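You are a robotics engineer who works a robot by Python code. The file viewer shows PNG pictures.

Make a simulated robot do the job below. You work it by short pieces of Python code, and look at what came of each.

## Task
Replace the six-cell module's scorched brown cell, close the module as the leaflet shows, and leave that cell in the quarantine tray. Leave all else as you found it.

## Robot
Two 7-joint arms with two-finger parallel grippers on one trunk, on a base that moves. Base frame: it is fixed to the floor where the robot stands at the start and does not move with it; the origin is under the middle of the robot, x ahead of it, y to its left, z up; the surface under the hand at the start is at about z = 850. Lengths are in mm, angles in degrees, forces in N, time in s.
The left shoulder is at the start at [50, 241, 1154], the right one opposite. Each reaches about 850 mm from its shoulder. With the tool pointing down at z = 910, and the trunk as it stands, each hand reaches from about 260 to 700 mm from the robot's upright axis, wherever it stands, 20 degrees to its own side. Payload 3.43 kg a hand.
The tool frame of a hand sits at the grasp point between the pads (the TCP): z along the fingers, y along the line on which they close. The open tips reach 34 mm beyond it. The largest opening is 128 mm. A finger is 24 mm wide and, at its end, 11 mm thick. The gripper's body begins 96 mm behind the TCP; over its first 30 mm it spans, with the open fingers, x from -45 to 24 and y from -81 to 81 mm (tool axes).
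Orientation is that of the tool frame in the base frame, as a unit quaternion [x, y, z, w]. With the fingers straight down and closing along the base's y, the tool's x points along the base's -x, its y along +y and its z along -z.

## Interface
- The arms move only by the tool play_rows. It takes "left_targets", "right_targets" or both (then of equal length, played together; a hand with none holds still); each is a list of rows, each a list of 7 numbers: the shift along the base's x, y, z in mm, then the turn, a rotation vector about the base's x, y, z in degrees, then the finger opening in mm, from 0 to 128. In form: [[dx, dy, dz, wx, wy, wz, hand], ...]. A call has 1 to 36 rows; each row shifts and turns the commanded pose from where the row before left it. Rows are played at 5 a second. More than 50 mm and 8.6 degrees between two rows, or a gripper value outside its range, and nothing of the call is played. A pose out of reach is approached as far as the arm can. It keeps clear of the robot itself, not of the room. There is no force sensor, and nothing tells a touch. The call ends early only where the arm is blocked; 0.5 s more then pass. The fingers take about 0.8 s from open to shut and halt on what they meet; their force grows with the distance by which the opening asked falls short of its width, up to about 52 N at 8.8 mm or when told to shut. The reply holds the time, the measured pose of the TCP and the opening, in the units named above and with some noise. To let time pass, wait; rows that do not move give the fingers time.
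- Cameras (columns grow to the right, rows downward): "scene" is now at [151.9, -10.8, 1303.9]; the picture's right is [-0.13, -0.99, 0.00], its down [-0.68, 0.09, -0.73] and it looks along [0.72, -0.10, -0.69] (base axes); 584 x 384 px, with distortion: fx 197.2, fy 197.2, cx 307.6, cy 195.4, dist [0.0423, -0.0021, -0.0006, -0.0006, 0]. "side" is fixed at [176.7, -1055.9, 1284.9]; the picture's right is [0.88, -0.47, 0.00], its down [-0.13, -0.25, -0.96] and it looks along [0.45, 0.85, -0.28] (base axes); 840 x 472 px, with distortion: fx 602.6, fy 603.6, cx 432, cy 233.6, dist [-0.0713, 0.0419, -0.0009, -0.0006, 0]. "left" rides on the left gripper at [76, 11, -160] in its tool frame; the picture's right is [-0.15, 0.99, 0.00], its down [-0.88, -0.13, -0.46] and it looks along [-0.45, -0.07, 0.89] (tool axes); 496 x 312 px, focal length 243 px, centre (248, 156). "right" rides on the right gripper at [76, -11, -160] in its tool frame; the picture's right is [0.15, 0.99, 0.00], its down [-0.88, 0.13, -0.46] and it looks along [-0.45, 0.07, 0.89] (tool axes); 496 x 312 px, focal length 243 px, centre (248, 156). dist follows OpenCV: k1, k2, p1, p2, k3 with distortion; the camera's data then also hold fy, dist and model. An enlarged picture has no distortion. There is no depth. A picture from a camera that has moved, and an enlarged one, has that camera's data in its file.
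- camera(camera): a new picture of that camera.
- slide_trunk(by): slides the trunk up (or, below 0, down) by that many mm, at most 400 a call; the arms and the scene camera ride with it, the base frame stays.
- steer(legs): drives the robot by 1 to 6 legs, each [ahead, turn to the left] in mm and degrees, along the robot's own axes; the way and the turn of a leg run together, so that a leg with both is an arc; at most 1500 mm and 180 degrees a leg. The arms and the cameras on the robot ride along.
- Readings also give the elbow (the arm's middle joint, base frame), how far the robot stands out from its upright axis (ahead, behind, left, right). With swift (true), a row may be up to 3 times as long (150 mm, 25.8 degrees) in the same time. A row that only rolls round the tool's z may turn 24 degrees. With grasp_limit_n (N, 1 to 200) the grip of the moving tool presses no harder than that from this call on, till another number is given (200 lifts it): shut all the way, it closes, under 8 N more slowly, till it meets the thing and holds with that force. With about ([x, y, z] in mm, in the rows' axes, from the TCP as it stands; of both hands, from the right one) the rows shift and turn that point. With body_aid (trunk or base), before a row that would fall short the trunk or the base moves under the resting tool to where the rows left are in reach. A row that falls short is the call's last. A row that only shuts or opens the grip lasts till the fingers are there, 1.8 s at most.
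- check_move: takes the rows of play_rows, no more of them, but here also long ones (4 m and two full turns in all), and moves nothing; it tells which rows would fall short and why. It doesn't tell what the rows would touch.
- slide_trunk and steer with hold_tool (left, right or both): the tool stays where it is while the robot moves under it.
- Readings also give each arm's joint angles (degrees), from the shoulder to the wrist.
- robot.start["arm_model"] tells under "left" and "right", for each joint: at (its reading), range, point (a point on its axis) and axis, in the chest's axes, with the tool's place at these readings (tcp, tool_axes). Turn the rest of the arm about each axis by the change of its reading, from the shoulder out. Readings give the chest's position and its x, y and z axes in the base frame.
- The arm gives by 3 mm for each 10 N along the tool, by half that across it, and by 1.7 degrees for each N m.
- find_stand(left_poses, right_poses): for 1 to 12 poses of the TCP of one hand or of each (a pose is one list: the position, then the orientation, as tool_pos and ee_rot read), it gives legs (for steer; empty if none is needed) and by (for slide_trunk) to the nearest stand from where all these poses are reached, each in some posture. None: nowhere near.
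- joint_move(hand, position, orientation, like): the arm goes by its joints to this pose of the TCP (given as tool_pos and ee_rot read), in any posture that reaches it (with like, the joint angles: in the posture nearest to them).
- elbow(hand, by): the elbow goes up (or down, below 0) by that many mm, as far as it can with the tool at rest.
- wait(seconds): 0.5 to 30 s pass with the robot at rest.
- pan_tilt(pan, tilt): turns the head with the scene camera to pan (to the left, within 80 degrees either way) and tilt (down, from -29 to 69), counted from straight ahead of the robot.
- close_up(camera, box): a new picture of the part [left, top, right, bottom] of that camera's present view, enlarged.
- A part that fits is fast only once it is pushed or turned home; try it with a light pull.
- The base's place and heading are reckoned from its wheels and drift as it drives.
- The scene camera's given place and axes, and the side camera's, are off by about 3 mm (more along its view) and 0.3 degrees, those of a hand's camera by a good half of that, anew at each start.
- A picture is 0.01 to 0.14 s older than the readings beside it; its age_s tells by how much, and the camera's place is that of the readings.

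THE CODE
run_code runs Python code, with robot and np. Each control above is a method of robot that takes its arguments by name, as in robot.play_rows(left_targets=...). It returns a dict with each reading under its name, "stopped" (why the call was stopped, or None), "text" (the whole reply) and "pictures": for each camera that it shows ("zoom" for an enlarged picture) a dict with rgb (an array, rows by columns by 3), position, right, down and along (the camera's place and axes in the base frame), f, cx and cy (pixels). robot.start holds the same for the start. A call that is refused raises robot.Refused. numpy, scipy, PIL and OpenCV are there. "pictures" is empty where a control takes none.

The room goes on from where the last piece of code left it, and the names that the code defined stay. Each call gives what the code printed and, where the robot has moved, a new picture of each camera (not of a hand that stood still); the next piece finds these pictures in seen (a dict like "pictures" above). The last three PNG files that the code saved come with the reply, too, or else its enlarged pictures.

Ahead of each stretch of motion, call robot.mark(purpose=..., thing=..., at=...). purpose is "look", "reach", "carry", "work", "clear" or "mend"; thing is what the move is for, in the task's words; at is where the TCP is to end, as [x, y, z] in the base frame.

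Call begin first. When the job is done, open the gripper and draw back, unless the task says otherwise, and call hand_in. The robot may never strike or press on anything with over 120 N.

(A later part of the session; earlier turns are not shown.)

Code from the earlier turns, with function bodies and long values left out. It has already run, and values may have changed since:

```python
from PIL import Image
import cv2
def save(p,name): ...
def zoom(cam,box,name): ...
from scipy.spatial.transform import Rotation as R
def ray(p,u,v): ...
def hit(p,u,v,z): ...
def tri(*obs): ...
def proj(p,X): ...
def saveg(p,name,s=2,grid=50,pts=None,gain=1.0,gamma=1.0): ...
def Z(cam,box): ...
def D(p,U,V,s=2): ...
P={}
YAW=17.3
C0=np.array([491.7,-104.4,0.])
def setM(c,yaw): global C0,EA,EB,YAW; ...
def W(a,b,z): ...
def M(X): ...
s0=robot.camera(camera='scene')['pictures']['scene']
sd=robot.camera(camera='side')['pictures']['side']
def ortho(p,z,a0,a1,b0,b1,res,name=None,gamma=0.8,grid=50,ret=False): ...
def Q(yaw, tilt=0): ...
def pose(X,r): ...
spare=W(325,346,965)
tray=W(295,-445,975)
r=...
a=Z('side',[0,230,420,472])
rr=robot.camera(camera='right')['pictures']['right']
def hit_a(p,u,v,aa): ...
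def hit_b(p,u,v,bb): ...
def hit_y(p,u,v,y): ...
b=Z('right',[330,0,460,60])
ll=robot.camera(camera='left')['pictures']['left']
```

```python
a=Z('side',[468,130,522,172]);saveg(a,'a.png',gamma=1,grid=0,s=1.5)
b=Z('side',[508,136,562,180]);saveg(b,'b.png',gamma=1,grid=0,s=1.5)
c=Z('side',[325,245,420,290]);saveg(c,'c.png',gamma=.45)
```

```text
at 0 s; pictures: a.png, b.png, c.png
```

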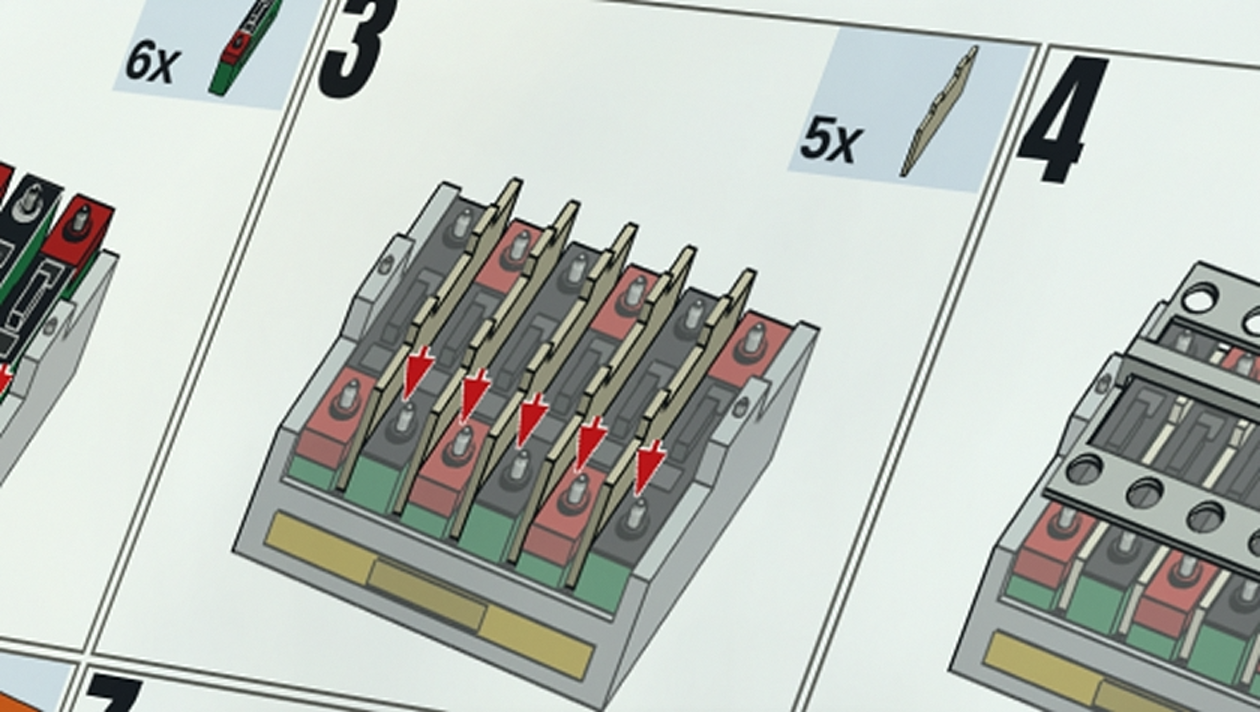

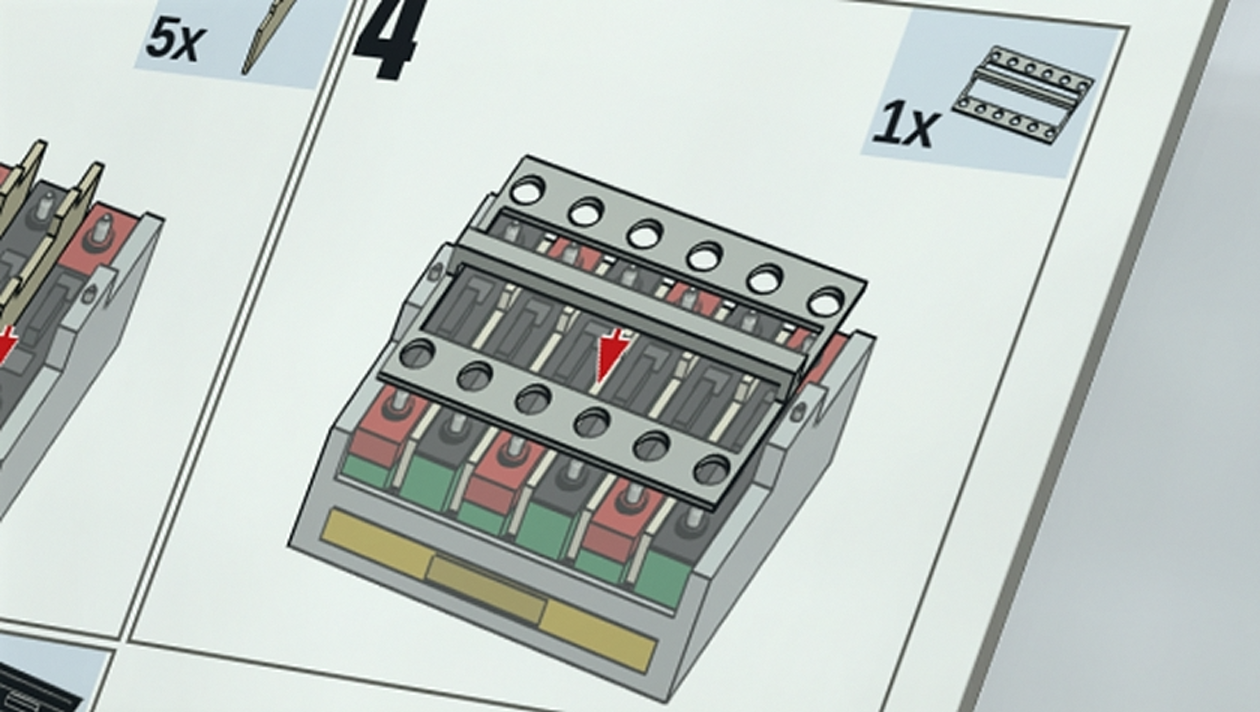

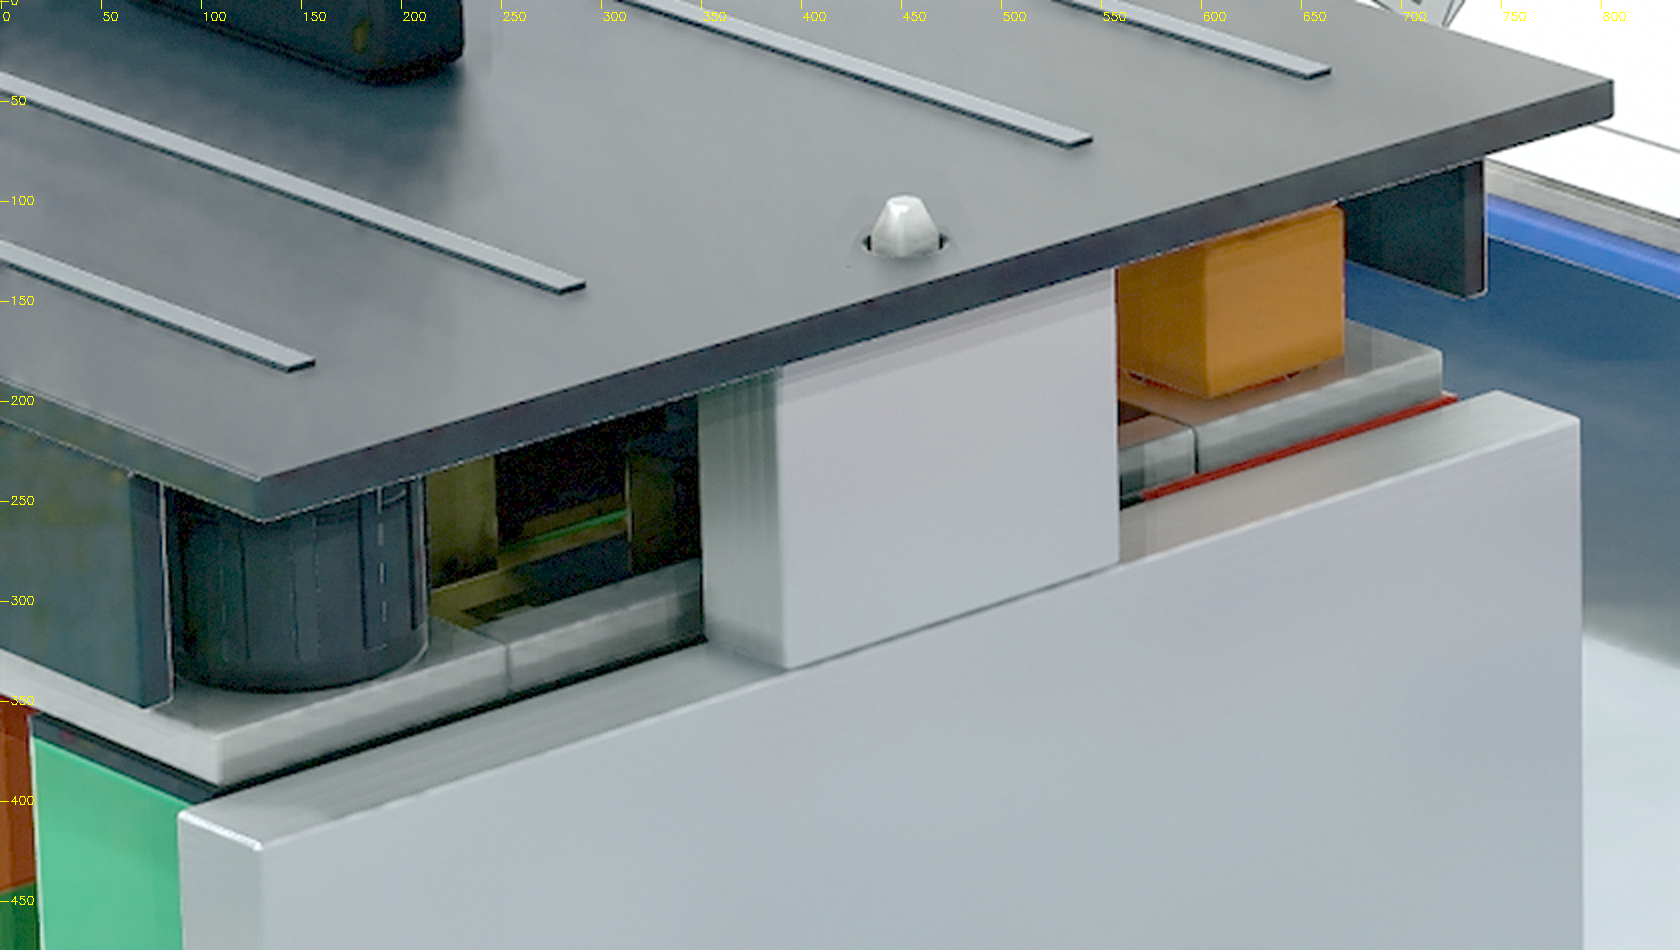

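```python
a=Z('scene',[138,152,222,207]);saveg(a,'a.png',gamma=.7)
b=Z('side',[322,185,392,230]);saveg(b,'b.png',gamma=.7)
c=Z('side',[565,255,775,380]);saveg(c,'c.png',gamma=.8)
```

```text
at 0 s; pictures: a.png, b.png, c.png
```

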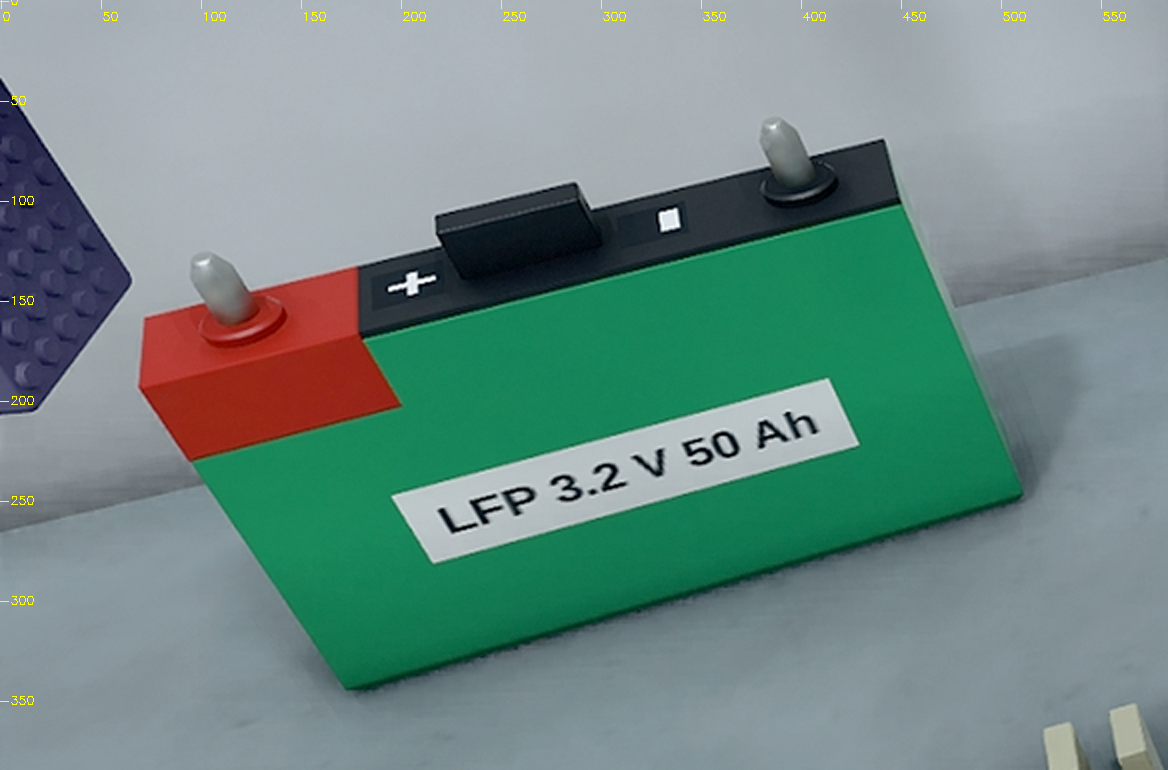

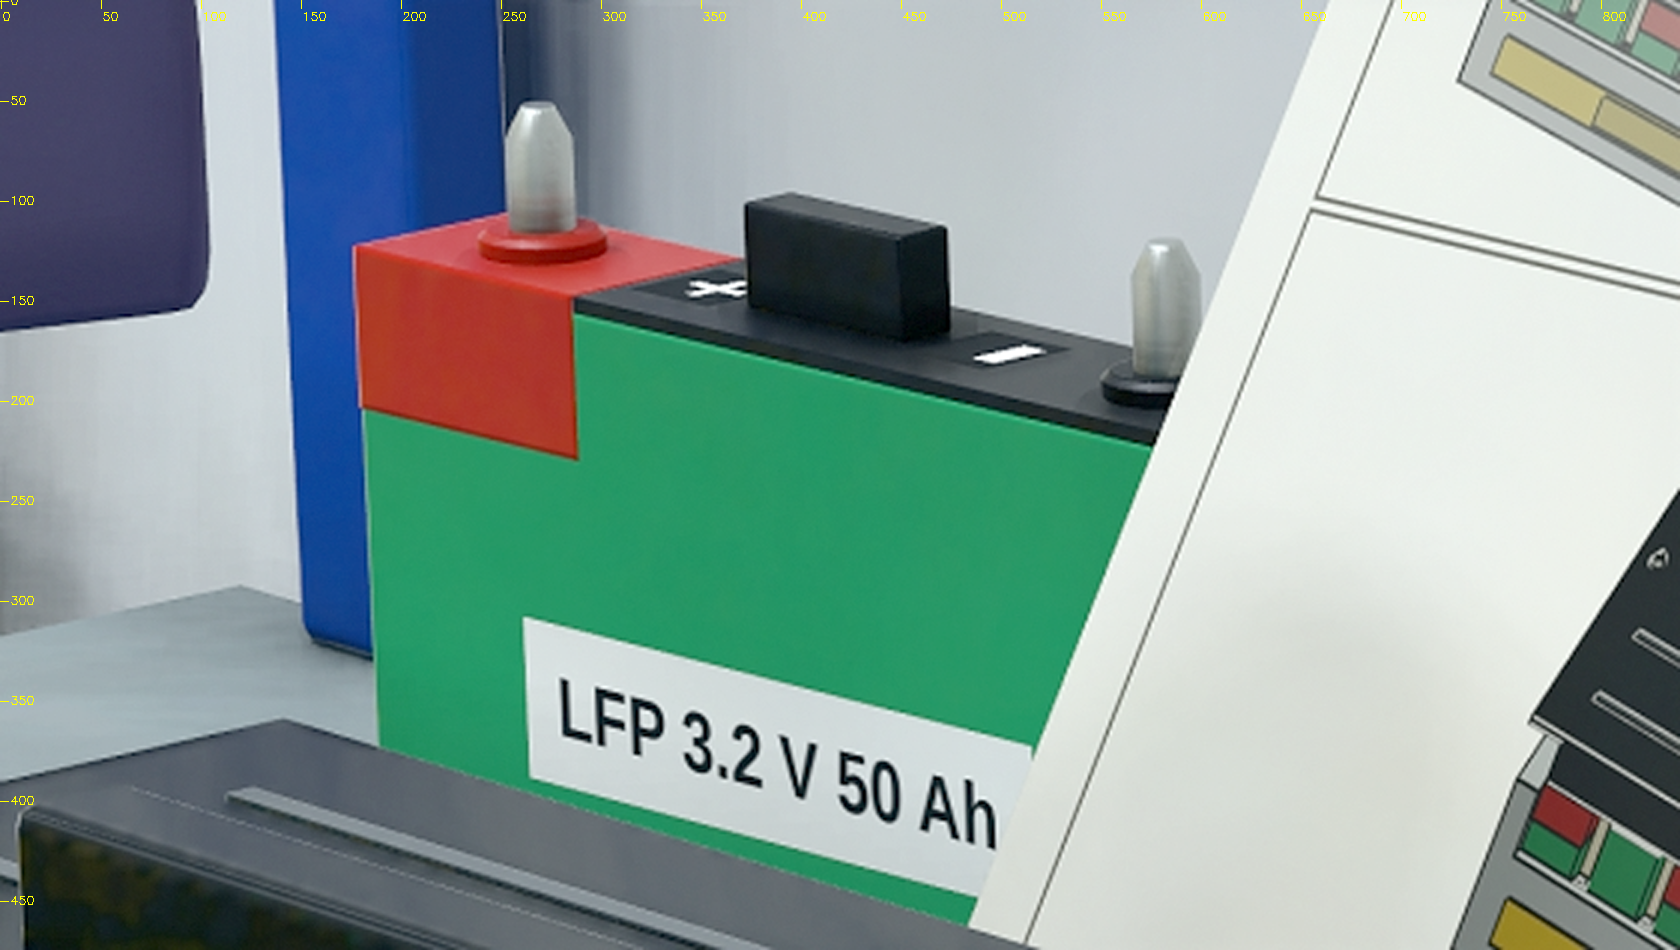

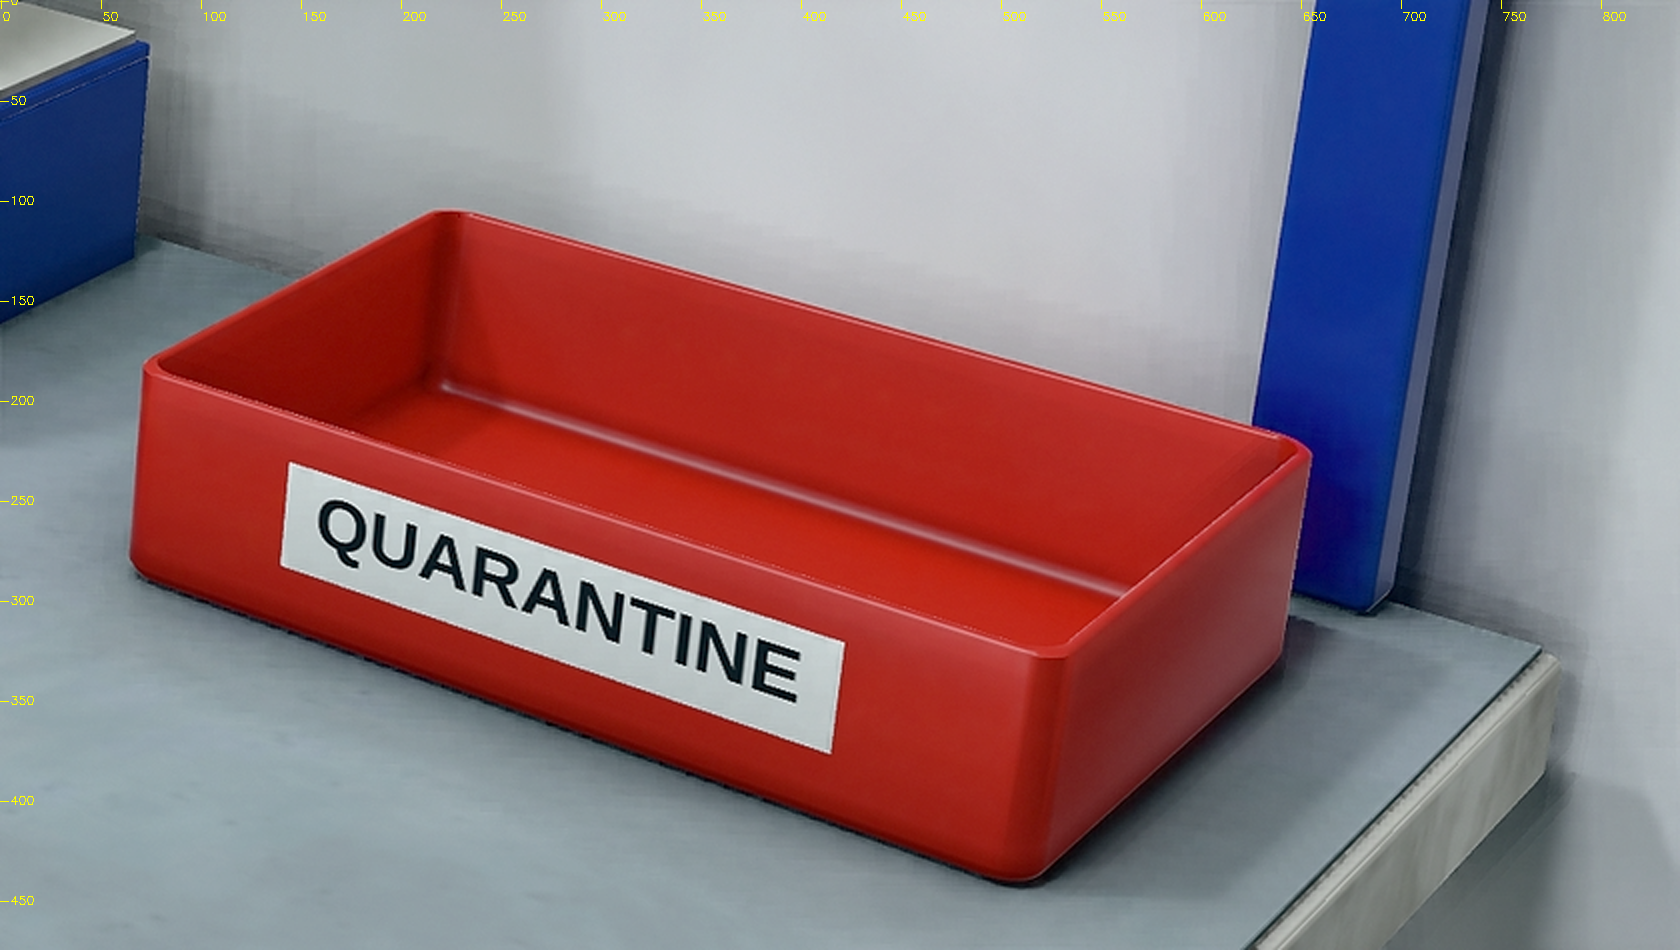

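```python
pts={
'tipP':[D(a,204,259),D(b,538,104)],
'tipN':[D(a,773,123),D(b,1164,241)],
'tabFL':[D(a,437,231),D(b,745,204)],
'tabFR':[D(a,581,198),D(b,900,236)],
'tabBR':[D(a,576,183),D(b,946,226)],
'tabBL':[D(a,436,216),D(b,791,192)],
'tabFRb':[D(a,602,246),D(b,903,340)],
'topFL':[D(a,139,387),D(b,354,246)],
'redFR':[D(a,361,331),D(b,573,297)],
'redFRb':[D(a,401,405),D(b,578,460)],
'labTL':[D(a,391,495),D(b,523,617)],
}
SP={}
for k,o in pts.items():
    SP[k],e=tri(*o);print(k,SP[k],M(SP[k]),e)
print('bottom',M(hit(*D(a,348,690),850)),M(hit(*D(a,1022,496),850)))
print('top',[M(hit(*D(a,u,v),SP['topFL'][2])) for u,v in [(139,387),(146,318),(884,139),(901,199)]])
print('tray bottom',M(hit(*D(c,135,578),850)),M(hit(*D(c,1030,888),850)),M(hit(*D(c,1283,668),850)))
for z in (895,900,905): print(z,[M(hit(*D(c,u,v),z)) for u,v in [(140,365),(1050,662),(1315,447),(445,207)]])
print('table corner',M(hit(*D(c,1545,652),850)))
d=Z('side',[290,0,520,230]);saveg(d,'a.png',gamma=1)
```

```text
tipP [671.5 364.6 962.6] [311.2 394.3 962.6] [0.4 0.4]
tipN [710.3 263.4 961.8] [318.1 286.2 961.8] [0. 0.]
tabFL [683.1 325.6 957.2] [310.6 353.7 957.2] [0.8 0.8]
tabFR [692.2 299.6 957.3] [311.6 326.1 957.3] [0.4 0.4]
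tabBR [699.1 302.9 957. ] [319.2 327.2 957. ] [0.2 0.2]
tabBL [689.6 328.2 957.2] [317.6 354.1 957.2] [0.4 0.4]
tabFRb [692.5 300.6 944.7] [312.1 326.9 944.7] [0.4 0.4]
topFL [652.6 378.3 944.8] [297.2 413.  944.8] [0.8 0.8]
redFR [666.7 340.6 944.7] [299.4 372.8 944.7] [0.8 0.8]
redFRb [667.  341.9 924.6] [300.1 374.  924.6] [0.8 0.8]
labTL [662.9 352.  903.6] [299.2 384.9 903.6] [1. 1.]
bottom [308.5 417.2 850. ] [314.8 269.3 850. ]
top [array([298.8, 413.3, 944.8]), array([324.8, 414.3, 944.8]), array([330.9, 268.2, 944.8]), array([304.1, 266.6, 944.8])]
tray bottom [ 224.3 -349.8  850. ] [ 227.6 -544.8  850. ] [ 358.3 -545.8  850. ]
895 [array([ 235. , -340.9,  895. ]), array([ 232.1, -541.2,  895. ]), array([ 372.4, -541.3,  895. ]), array([ 372. , -341.1,  895. ])]
900 [array([ 224.5, -347. ,  900. ]), array([ 221.6, -544.7,  900. ]), array([ 360.1, -544.8,  900. ]), array([ 359.8, -347.1,  900. ])]
905 [array([ 214. , -353.1,  905. ]), array([ 211.2, -548.2,  905. ]), array([ 347.8, -548.3,  905. ]), array([ 347.5, -353.2,  905. ])]
table corner [ 405.6 -582.7  850. ]
at 0 s; pictures: a.png
```

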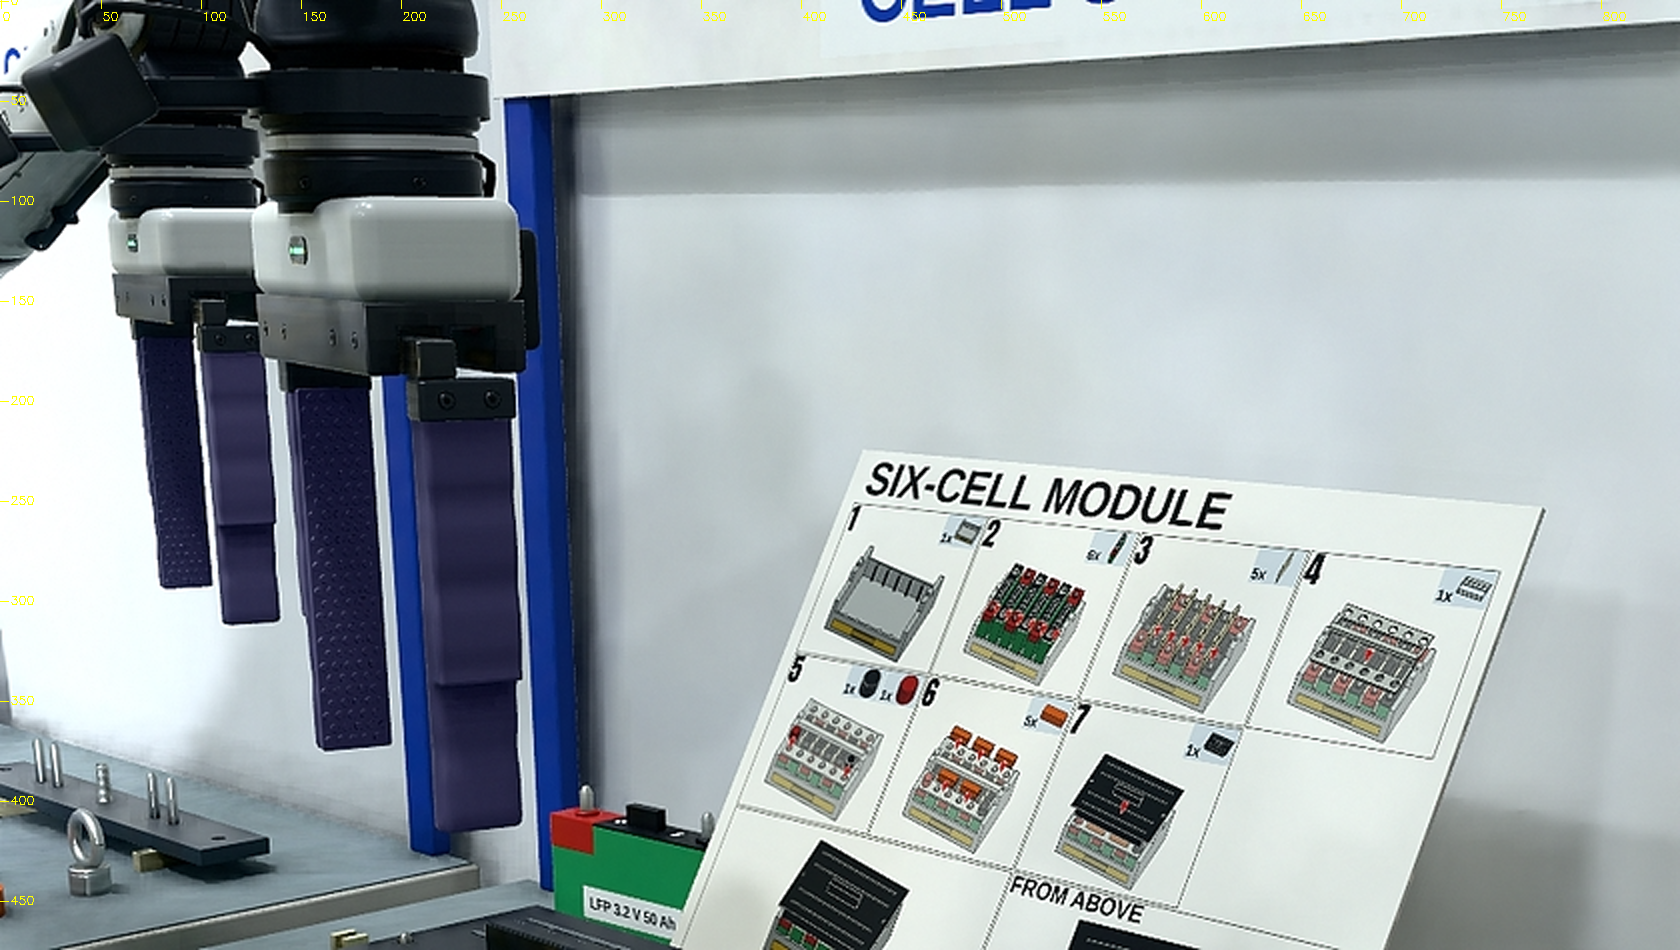

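```python
st=dict(robot.start)
CMD={h:[np.array(st[h+'_tool_pos'],float),R.from_quat(st[h+'_ee_rot'])] for h in ('left','right')}
def long_rows(p0,r0,way):
    rows=[]
    for p,r,g in way:
        rows.append([*map(float,np.array(p)-p0),*map(float,(r*r0.inv()).as_rotvec(degrees=True)),float(g)]);p0=np.array(p);r0=r
    return rows
def chk(h,way):
    p0,r0=CMD[h]
    r=robot.check_move(**{h+'_targets':long_rows(p0,r0,way)});return r['text']
sp=W(314.7,340.3,0)
for dx in (60,85):
    s=sp-[dx,0,0]
    print(dx,chk('left',[(s+[0,0,1060],Q(YAW+2.3-90),40),(s+[0,0,980],Q(YAW+2.3-90),40),(s+[0,0,1060],Q(YAW+2.3-90),40),([400,200,1150],Q(0),40)]))
```

```text
60 left hand would fall short: row 1, 2, 3, 4 (row 1: joint 6, 7 at its end (1 is at the shoulder); short by 147.0 mm and 35.0 degrees; another posture of the arm reaches the last pose; with body_aid the robot looks for a place from which the rows are in reach)
85 left hand would fall short: row 1, 2, 3, 4 (row 1: joint 6, 7 at its end (1 is at the shoulder); short by 132.0 mm and 33.0 degrees; another posture of the arm reaches the last pose; with body_aid the robot looks for a place from which the rows are in reach)
at 0 s; pictures: scene, side
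```

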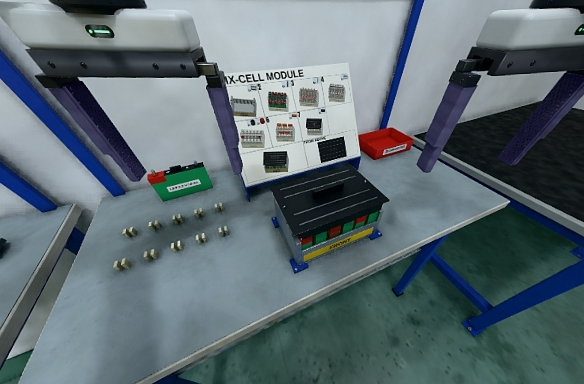

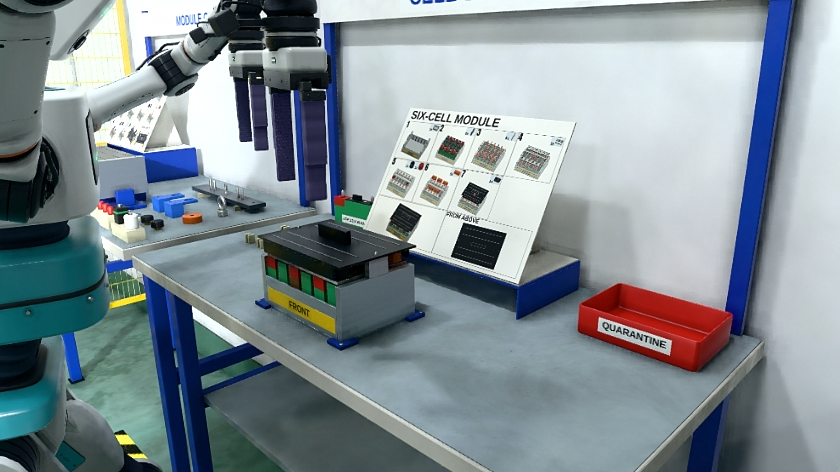

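```python
from scipy.optimize import least_squares
AM=robot.start['arm_model']
def FK(h,q,full=False):
    m=AM[h];Rr=np.eye(3);t=np.zeros(3);pts=[]
    for i in range(7):
        ax=np.array(m['axis'][i]);ax=ax/np.linalg.norm(ax);p=np.array(m['point'][i])
        pts.append(Rr@p+t)
        Ri=R.from_rotvec(ax*np.radians(q[i]-m['at'][i])).as_matrix()
        t=t+Rr@(p-Ri@p);Rr=Rr@Ri
    X=Rr@np.array(m['tcp'])+t;T=Rr@np.array(m['tool_axes']).T
    return (X,T,pts) if full else (X,T)
def IK(h,X,r,q0,w=0.02):
    lo,hi=np.array(AM[h]['range']).T;Tm=r.as_matrix();q0=np.clip(q0,lo+.01,hi-.01)
    def f(q):
        x,T=FK(h,q);return np.r_[x-X,R.from_matrix(T@Tm.T).as_rotvec(degrees=True)*5,w*(q-q0)]
    s=least_squares(f,q0,bounds=(lo,hi));return s.x,np.linalg.norm(s.fun[:6])
ch=np.array([85,0,1154.6])
rng=np.random.default_rng(0)
for yaw in (YAW+2.3-90,YAW+2.3+90):
    print('yaw',yaw)
    sols=[]
    for i in range(14):
        lo,hi=np.array(AM['left']['range']).T
        q0=np.array(AM['left']['at']) if i==0 else rng.uniform(lo,hi)
        q,e=IK('left',sp+[0,0,980]-ch,Q(yaw),q0)
        if e<1: print(i,q,FK('left',q,True)[2][3]+ch)
```

```text
yaw -70.4
1 [ 118.    22.8 -147.    52.8  -40.9   75.6  119.4] [ 398.8  351.5 1276. ]
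2 [ 118.1   -6.9  147.    52.9 -146.6  -73.5  -92.4] [ 415.6  214.9 1285.3]
3 [ 101.7  -18.   102.3   52.9 -104.1  -89.9 -104.1] [ 430.4  163.9 1211.6]
5 [  76.1   24.8  -38.6   52.8 -130.9  115.   122.2] [ 417.   359.9 1101. ]
9 [  76.1   24.9  -38.8   52.9   49.2 -115.   -57.7] [ 416.9  360.3 1101.1]
yaw 109.6
0 [ 95.3  33.4 -87.7  52.9 -89.6  96.8 -50.8] [ 403.6  395.1 1180.1]
6 [ 104.6   32.3 -108.9   52.9  106.4  -88.8  128. ] [ 400.1  390.7 1216.7]
7 [100.   33.2 -98.5  52.9 -81.5  92.7 -51.1] [ 401.7  394.3 1198.8]
8 [118.   -6.9 147.   52.9  33.4  73.5 -92.4] [ 415.7  214.9 1285.1]
10 [  76.1   24.9  -38.8   52.9   49.2 -115.   122.3] [ 416.9  360.3 1101.1]
at 0 s; pictures: none, as the robot has not moved
```

```python
np.set_printoptions(precision=2,suppress=True,linewidth=150)
def avg(n=6):
    rs=[robot.camera(camera='left') for i in range(n)]
    out={}
    for h in ('left','right'):
        out[h]=(np.mean([r[h+'_tool_pos'] for r in rs],0),R.from_quat([r[h+'_ee_rot'] for r in rs]).mean(),np.mean([r[h+'_width'] for r in rs]))
    return out,rs
o,rs=avg()
for r in rs: print(r['clock'],r['left_tool_pos'],r['left_ee_rot'],r['robot x, y, heading'],r['pictures']['left']['position'])
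robot.mark(purpose='reach',thing='spare cell',at=[float(sp[0]),float(sp[1]),980.])
r=robot.steer(legs=[[0,-25]]);print(r['text'])
```

```text
Traceback (most recent call last):
  File "code16", line 9, in <module>
    o,rs=avg()
         ~~~^^
  File "code16", line 7, in avg
    out[h]=(np.mean([r[h+'_tool_pos'] for r in rs],0),R.from_quat([r[h+'_ee_rot'] for r in rs]).mean(),np.mean([r[h+'_width'] for r in rs]))
                     ~^^^^^^^^^^^^^^^
KeyError: 'left_tool_pos'
at 0 s; pictures: none, as the robot has not moved
```

```python
for i in range(4):
    r=robot.camera(camera='left');p=r['pictures']['left'];print(r.keys(),p['position'],p['along']*100)
robot.mark(purpose='reach',thing='spare cell',at=[float(sp[0]),float(sp[1]),980.])
r=robot.steer(legs=[[0,-25]]);print(r['text']);LAST=r
```

```text
dict_keys(['stopped', 'text', 'taken', 'pictures']) [ 344.9  145.8 1311.8] [ 45.26  -6.6  -88.93]
dict_keys(['stopped', 'text', 'taken', 'pictures']) [ 344.9  145.8 1311.8] [ 45.26  -6.6  -88.93]
dict_keys(['stopped', 'text', 'taken', 'pictures']) [ 344.9  145.8 1311.8] [ 45.26  -6.6  -88.93]
dict_keys(['stopped', 'text', 'taken', 'pictures']) [ 344.9  145.8 1311.8] [ 45.26  -6.6  -88.93]
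clock: 1.8
left_tool_pos: [439.3, -49.6, 1151.8]
left_ee_rot: [0.211, 0.978, -0.001, 0.0]
left_width: 128.0
left_joint angles: [110.0, 30.3, -72.9, 92.6, -69.6, 115.2, -110.2]
left_elbow: [437.7, 219.2, 1253.1]
right_tool_pos: [233.0, -428.3, 1151.7]
right_ee_rot: [0.212, 0.977, 0.001, 0.0]
right_width: 128.2
right_joint angles: [-15.8, 136.5, 34.3, 102.2, -44.5, 89.8, -146.9]
right_elbow: [-67.0, -460.4, 1372.0]
trunk travel left (down, up): [-325.0, 76.0]
robot x, y, heading: [-1.5, 2.5, -24.1]
stands out: [465.0, 280.0, 450.0, 521.0]
chest position: [0.5, 1.1, 1154.7]
chest axes: [[0.9107, -0.413, -0.0001], [0.413, 0.9107, -0.0005], [0.0003, 0.0004, 1.0]]
head pan, tilt: [-7.5, 43.3]
at 2 s; pictures: scene, right, left, side
```

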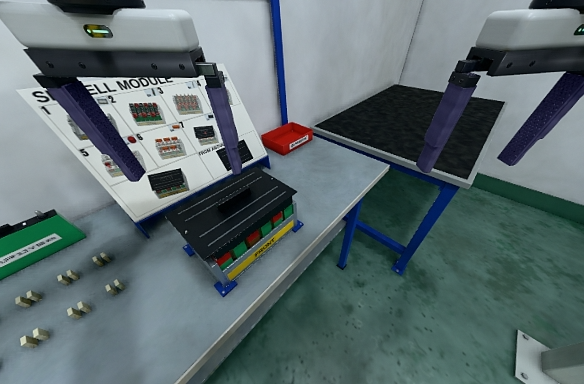

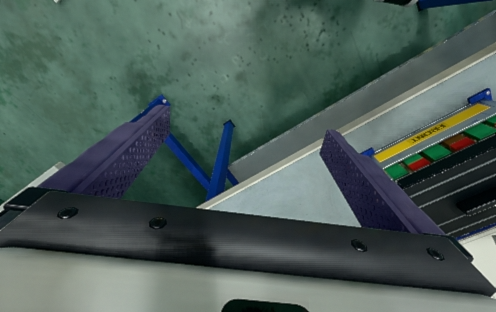

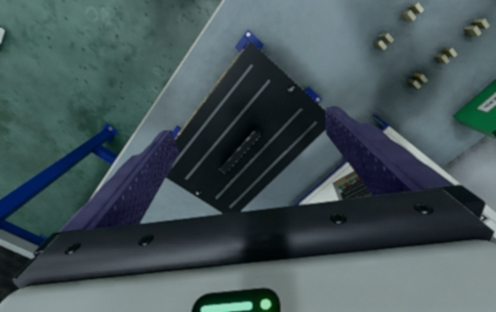

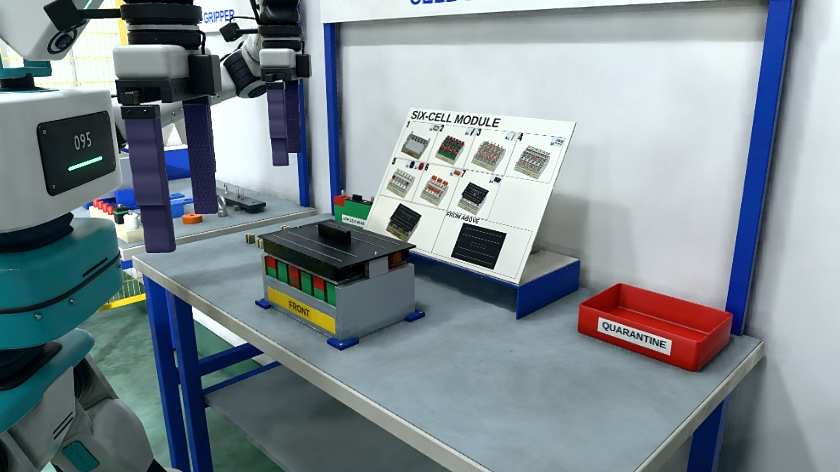

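```python
s1=seen['scene']
print('post plate',[ (hit(s1,u,v,0),M(hit(s1,u,v,0))) for u,v in [(519,330),(515,380),(548,360)]])
known=np.array([W(sa*78.2,sb*118.4,982.4) for sa in(-1,1) for sb in (-1,1)]+[W(0,109.6,986.5),W(0,-109.6,986.5)]+[W(sa*84.8,sb*122.8,860.5) for sa in(-1,1) for sb in (-1,1)])
a=Z('left',[150,20,345,225]);saveg(a,'a.png',gamma=.6,pts=known,s=3)
b=Z('scene',[155,160,310,300]);saveg(b,'b.png',gamma=.6,pts=known)
ZL0=a;ZS1=b
```

```text
post plate [(array([ -201.43, -1214.29,     0.  ]), array([-991.83, -853.56,    0.  ])), (array([-276.61, -962.25,    0.  ]), array([-988.66, -590.57,    0.  ])), (array([ -323.54, -1184.5 ,     0.  ]), array([-1099.55,  -788.8 ,     0.  ]))]
at 2 s; pictures: a.png, b.png
```

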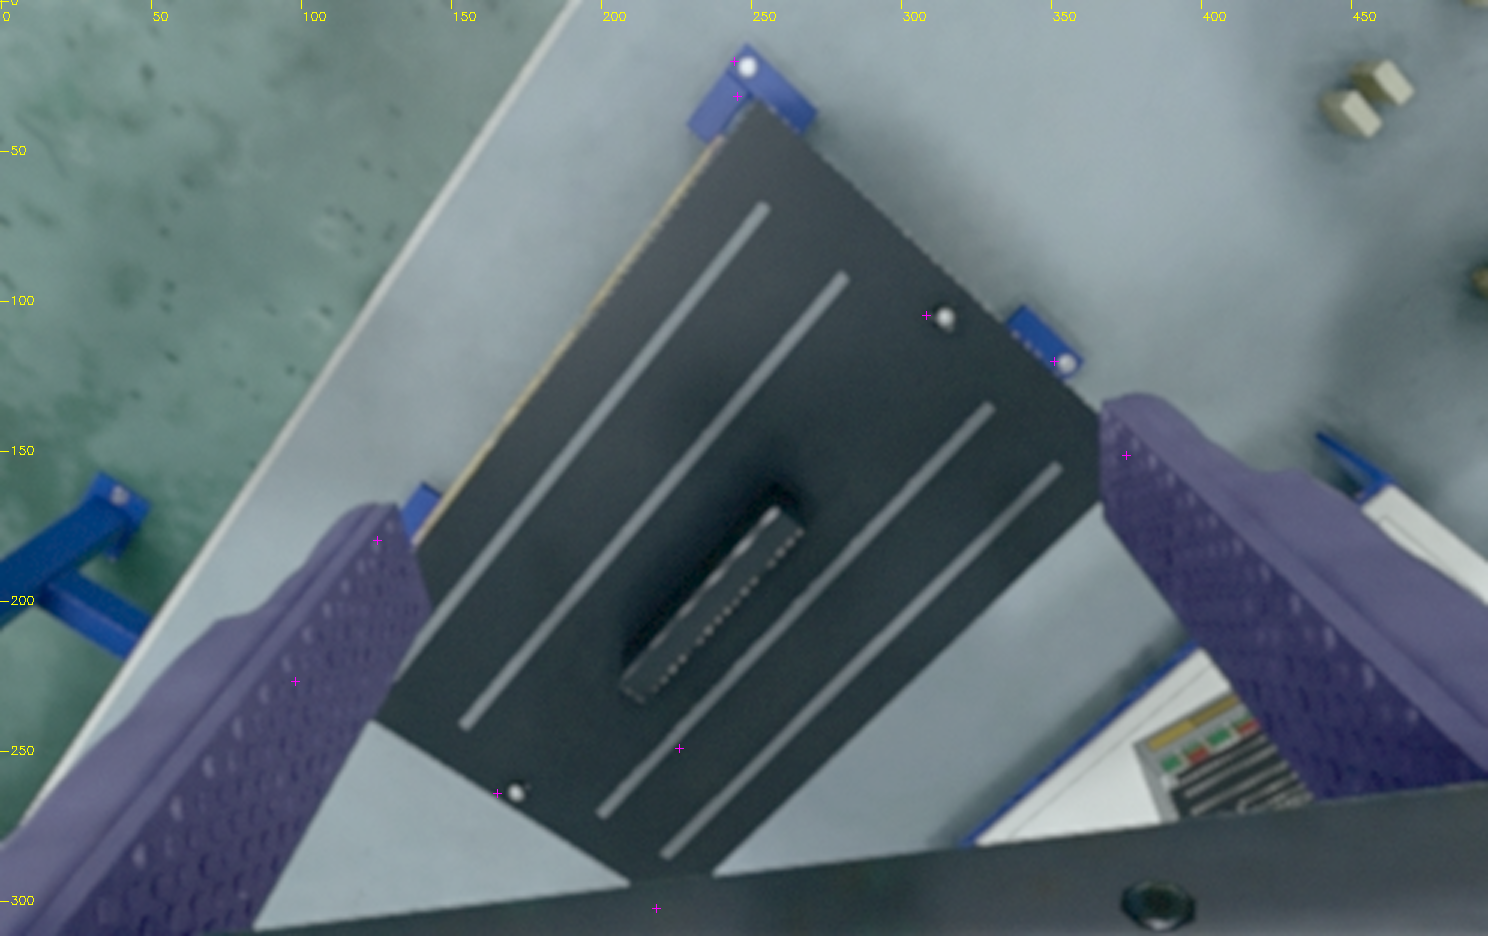

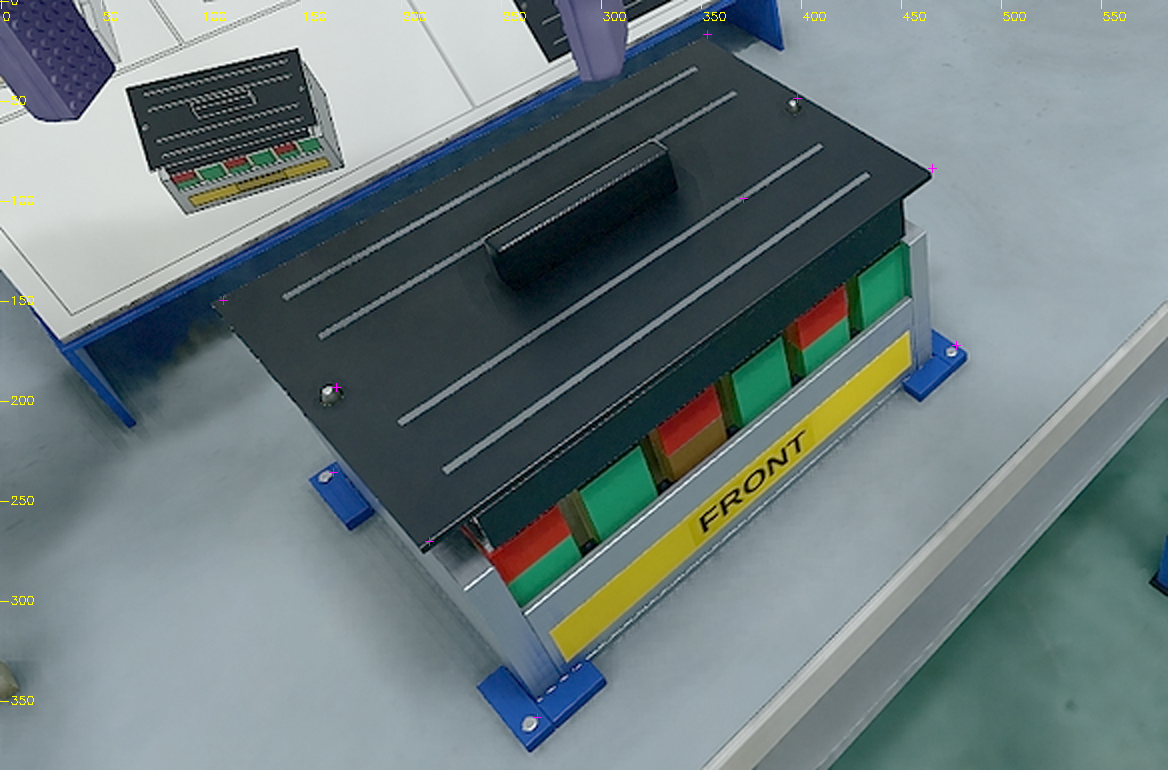

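```python
from scipy.spatial.transform import Slerp
GR={'left':128.,'right':128.}
def sync(r,hands=('left','right')):
    for h in hands: CMD[h]=[np.array(r[h+'_tool_pos'],float),R.from_quat(r[h+'_ee_rot'])]
sync(LAST)
def traj(h,way,win=1.5,start=None):
    # way: list of (pos, rot or None, grip or None, mm per row)
    p,r=CMD[h] if start is None else start;g=GR[h]
    T=[0.];Ps=[p];Rs=[r];Gs=[g]
    for w in way:
        p1=np.array(w[0],float) if w[0] is not None else p;r1=w[1] if w[1] is not None else r;g1=w[2] if w[2] is not None else g
        v=w[3] if len(w)>3 else 45
        dt=max(np.linalg.norm(p1-p)/v,np.degrees((r1*r.inv()).magnitude())/8.3,1e-3)
        if len(w)>4: dt=max(dt,w[4])
        T.append(T[-1]+dt);Ps.append(p1);Rs.append(r1);Gs.append(g1);p,r,g=p1,r1,g1
    T=np.array(T);Ps=np.array(Ps);sl=Slerp(T,R.concatenate(Rs))
    tot=T[-1]+win;n=max(1,int(np.ceil(tot-1e-6)));out=[]
    for k in range(1,n+1):
        ts=np.clip(k*tot/n-np.linspace(0,win,9),0,T[-1])
        if k==n: ts=np.full(9,T[-1])
        out.append((np.array([np.interp(ts,T,Ps[:,i]).mean() for i in range(3)]),sl(ts).mean(),float(np.interp(ts,T,Gs).mean())))
    return out
def show(r,hands):
    for h in hands:
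        p=np.array(r[h+'_tool_pos']);e=p-CMD[h][0];re=(R.from_quat(r[h+'_ee_rot'])*CMD[h][1].inv()).as_rotvec(degrees=True)
        print('t',r['clock'],h,'M',M(p),'err(a,b,z)',np.array([e@EA,e@EB,e[2]]),'rot(a,b,z)',np.array([re@EA,re@EB,re[2]]),'w',r[h+'_width'],'q',np.round(r[h+'_joint angles']),'trunk',r['chest position'][2],'stopped',r['stopped'])
def play(trs,check=False,quiet=False,**kw):
    global LAST
    n=max(len(t) for t in trs.values())
    trs={h:t+[t[-1]]*(n-len(t)) for h,t in trs.items()}
    rows={h:long_rows(*CMD[h],t) for h,t in trs.items()}
    if check:
        k=int(np.ceil(n/36));
        rows={h:long_rows(*CMD[h],t[::-1][::k][::-1]) for h,t in trs.items()}
        print(n,'rows;',robot.check_move(**{h+'_targets':rows[h] for h in rows})['text']);return
    for i in range(0,n,36):
        r=robot.play_rows(**{h+'_targets':rows[h][i:i+36] for h in rows},**kw);LAST=r
        for h,t in trs.items():
            e=t[min(i+35,n-1)];CMD[h]=[e[0],e[1]];GR[h]=e[2]
        if r['stopped']:
            print('STOPPED',r['text']);show(r,trs);sync(r,list(trs));raise RuntimeError('stopped')
    if not quiet: show(r,trs)
    return r
def go(h,way,check=False,win=1.5,quiet=False,**kw): return play({h:traj(h,way,win)},check,quiet,**kw)
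def mark(purpose,thing,at): robot.mark(purpose=purpose,thing=thing,at=[float(v) for v in at])
way=[(W(130,275,1115),Q(YAW+40),80),(W(312,343,1035),Q(YAW+92.3),40)]
go('left',way,check=True)
print(chk('left',[(w[0],w[1],40) for w in way]+[(W(312,343,980),Q(YAW+92.3),40),(W(312,343,1030),Q(YAW+92.3),40),(W(50,330,1140),Q(YAW+130),40)]))
```

```text
18 rows; every row is in reach
every row is in reach
at 2 s; pictures: scene, side
```

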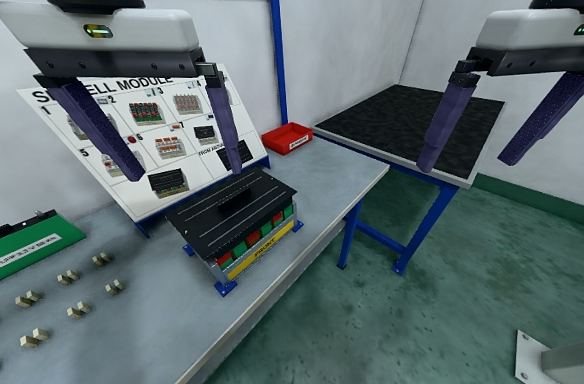

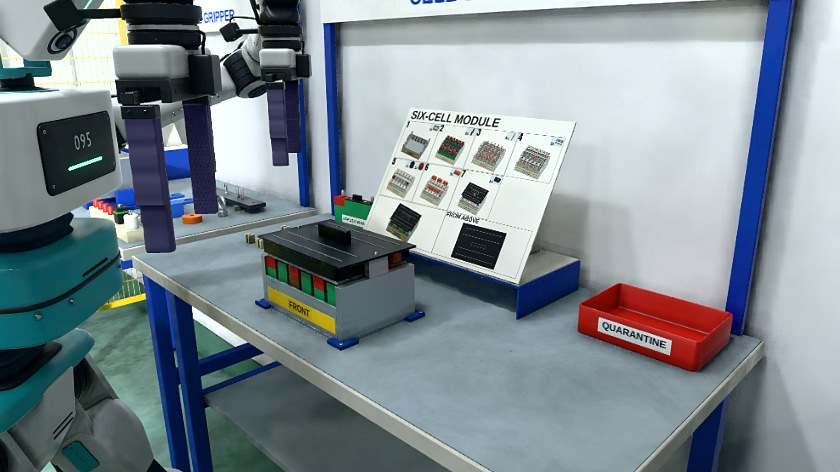

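```python
mark('reach','spare cell',W(313,342,980))
way=[(W(130,275,1115),Q(YAW+40),80),(W(312,343,1025),Q(YAW+92.3),40)]
r=go('left',way)
a=Z('left',[148,60,348,260]);saveg(a,'a.png',gamma=.7,s=3,pts=[SP[k] for k in SP]);ZL1=a
b=Z('side',[310,140,420,230]);saveg(b,'b.png',gamma=.7);ZD1=b
```

```text
t 6.2 left M [ 312.08  343.22 1024.4 ] err(a,b,z) [ 0.08  0.22 -0.6 ] rot(a,b,z) [-0.07  0.09  0.19] w 40.2 q [ 114.   61. -110.   52.  -82.   98.  -56.] trunk 1151.6 stopped None
at 6 s; pictures: scene, left, side, a.png, b.png
```

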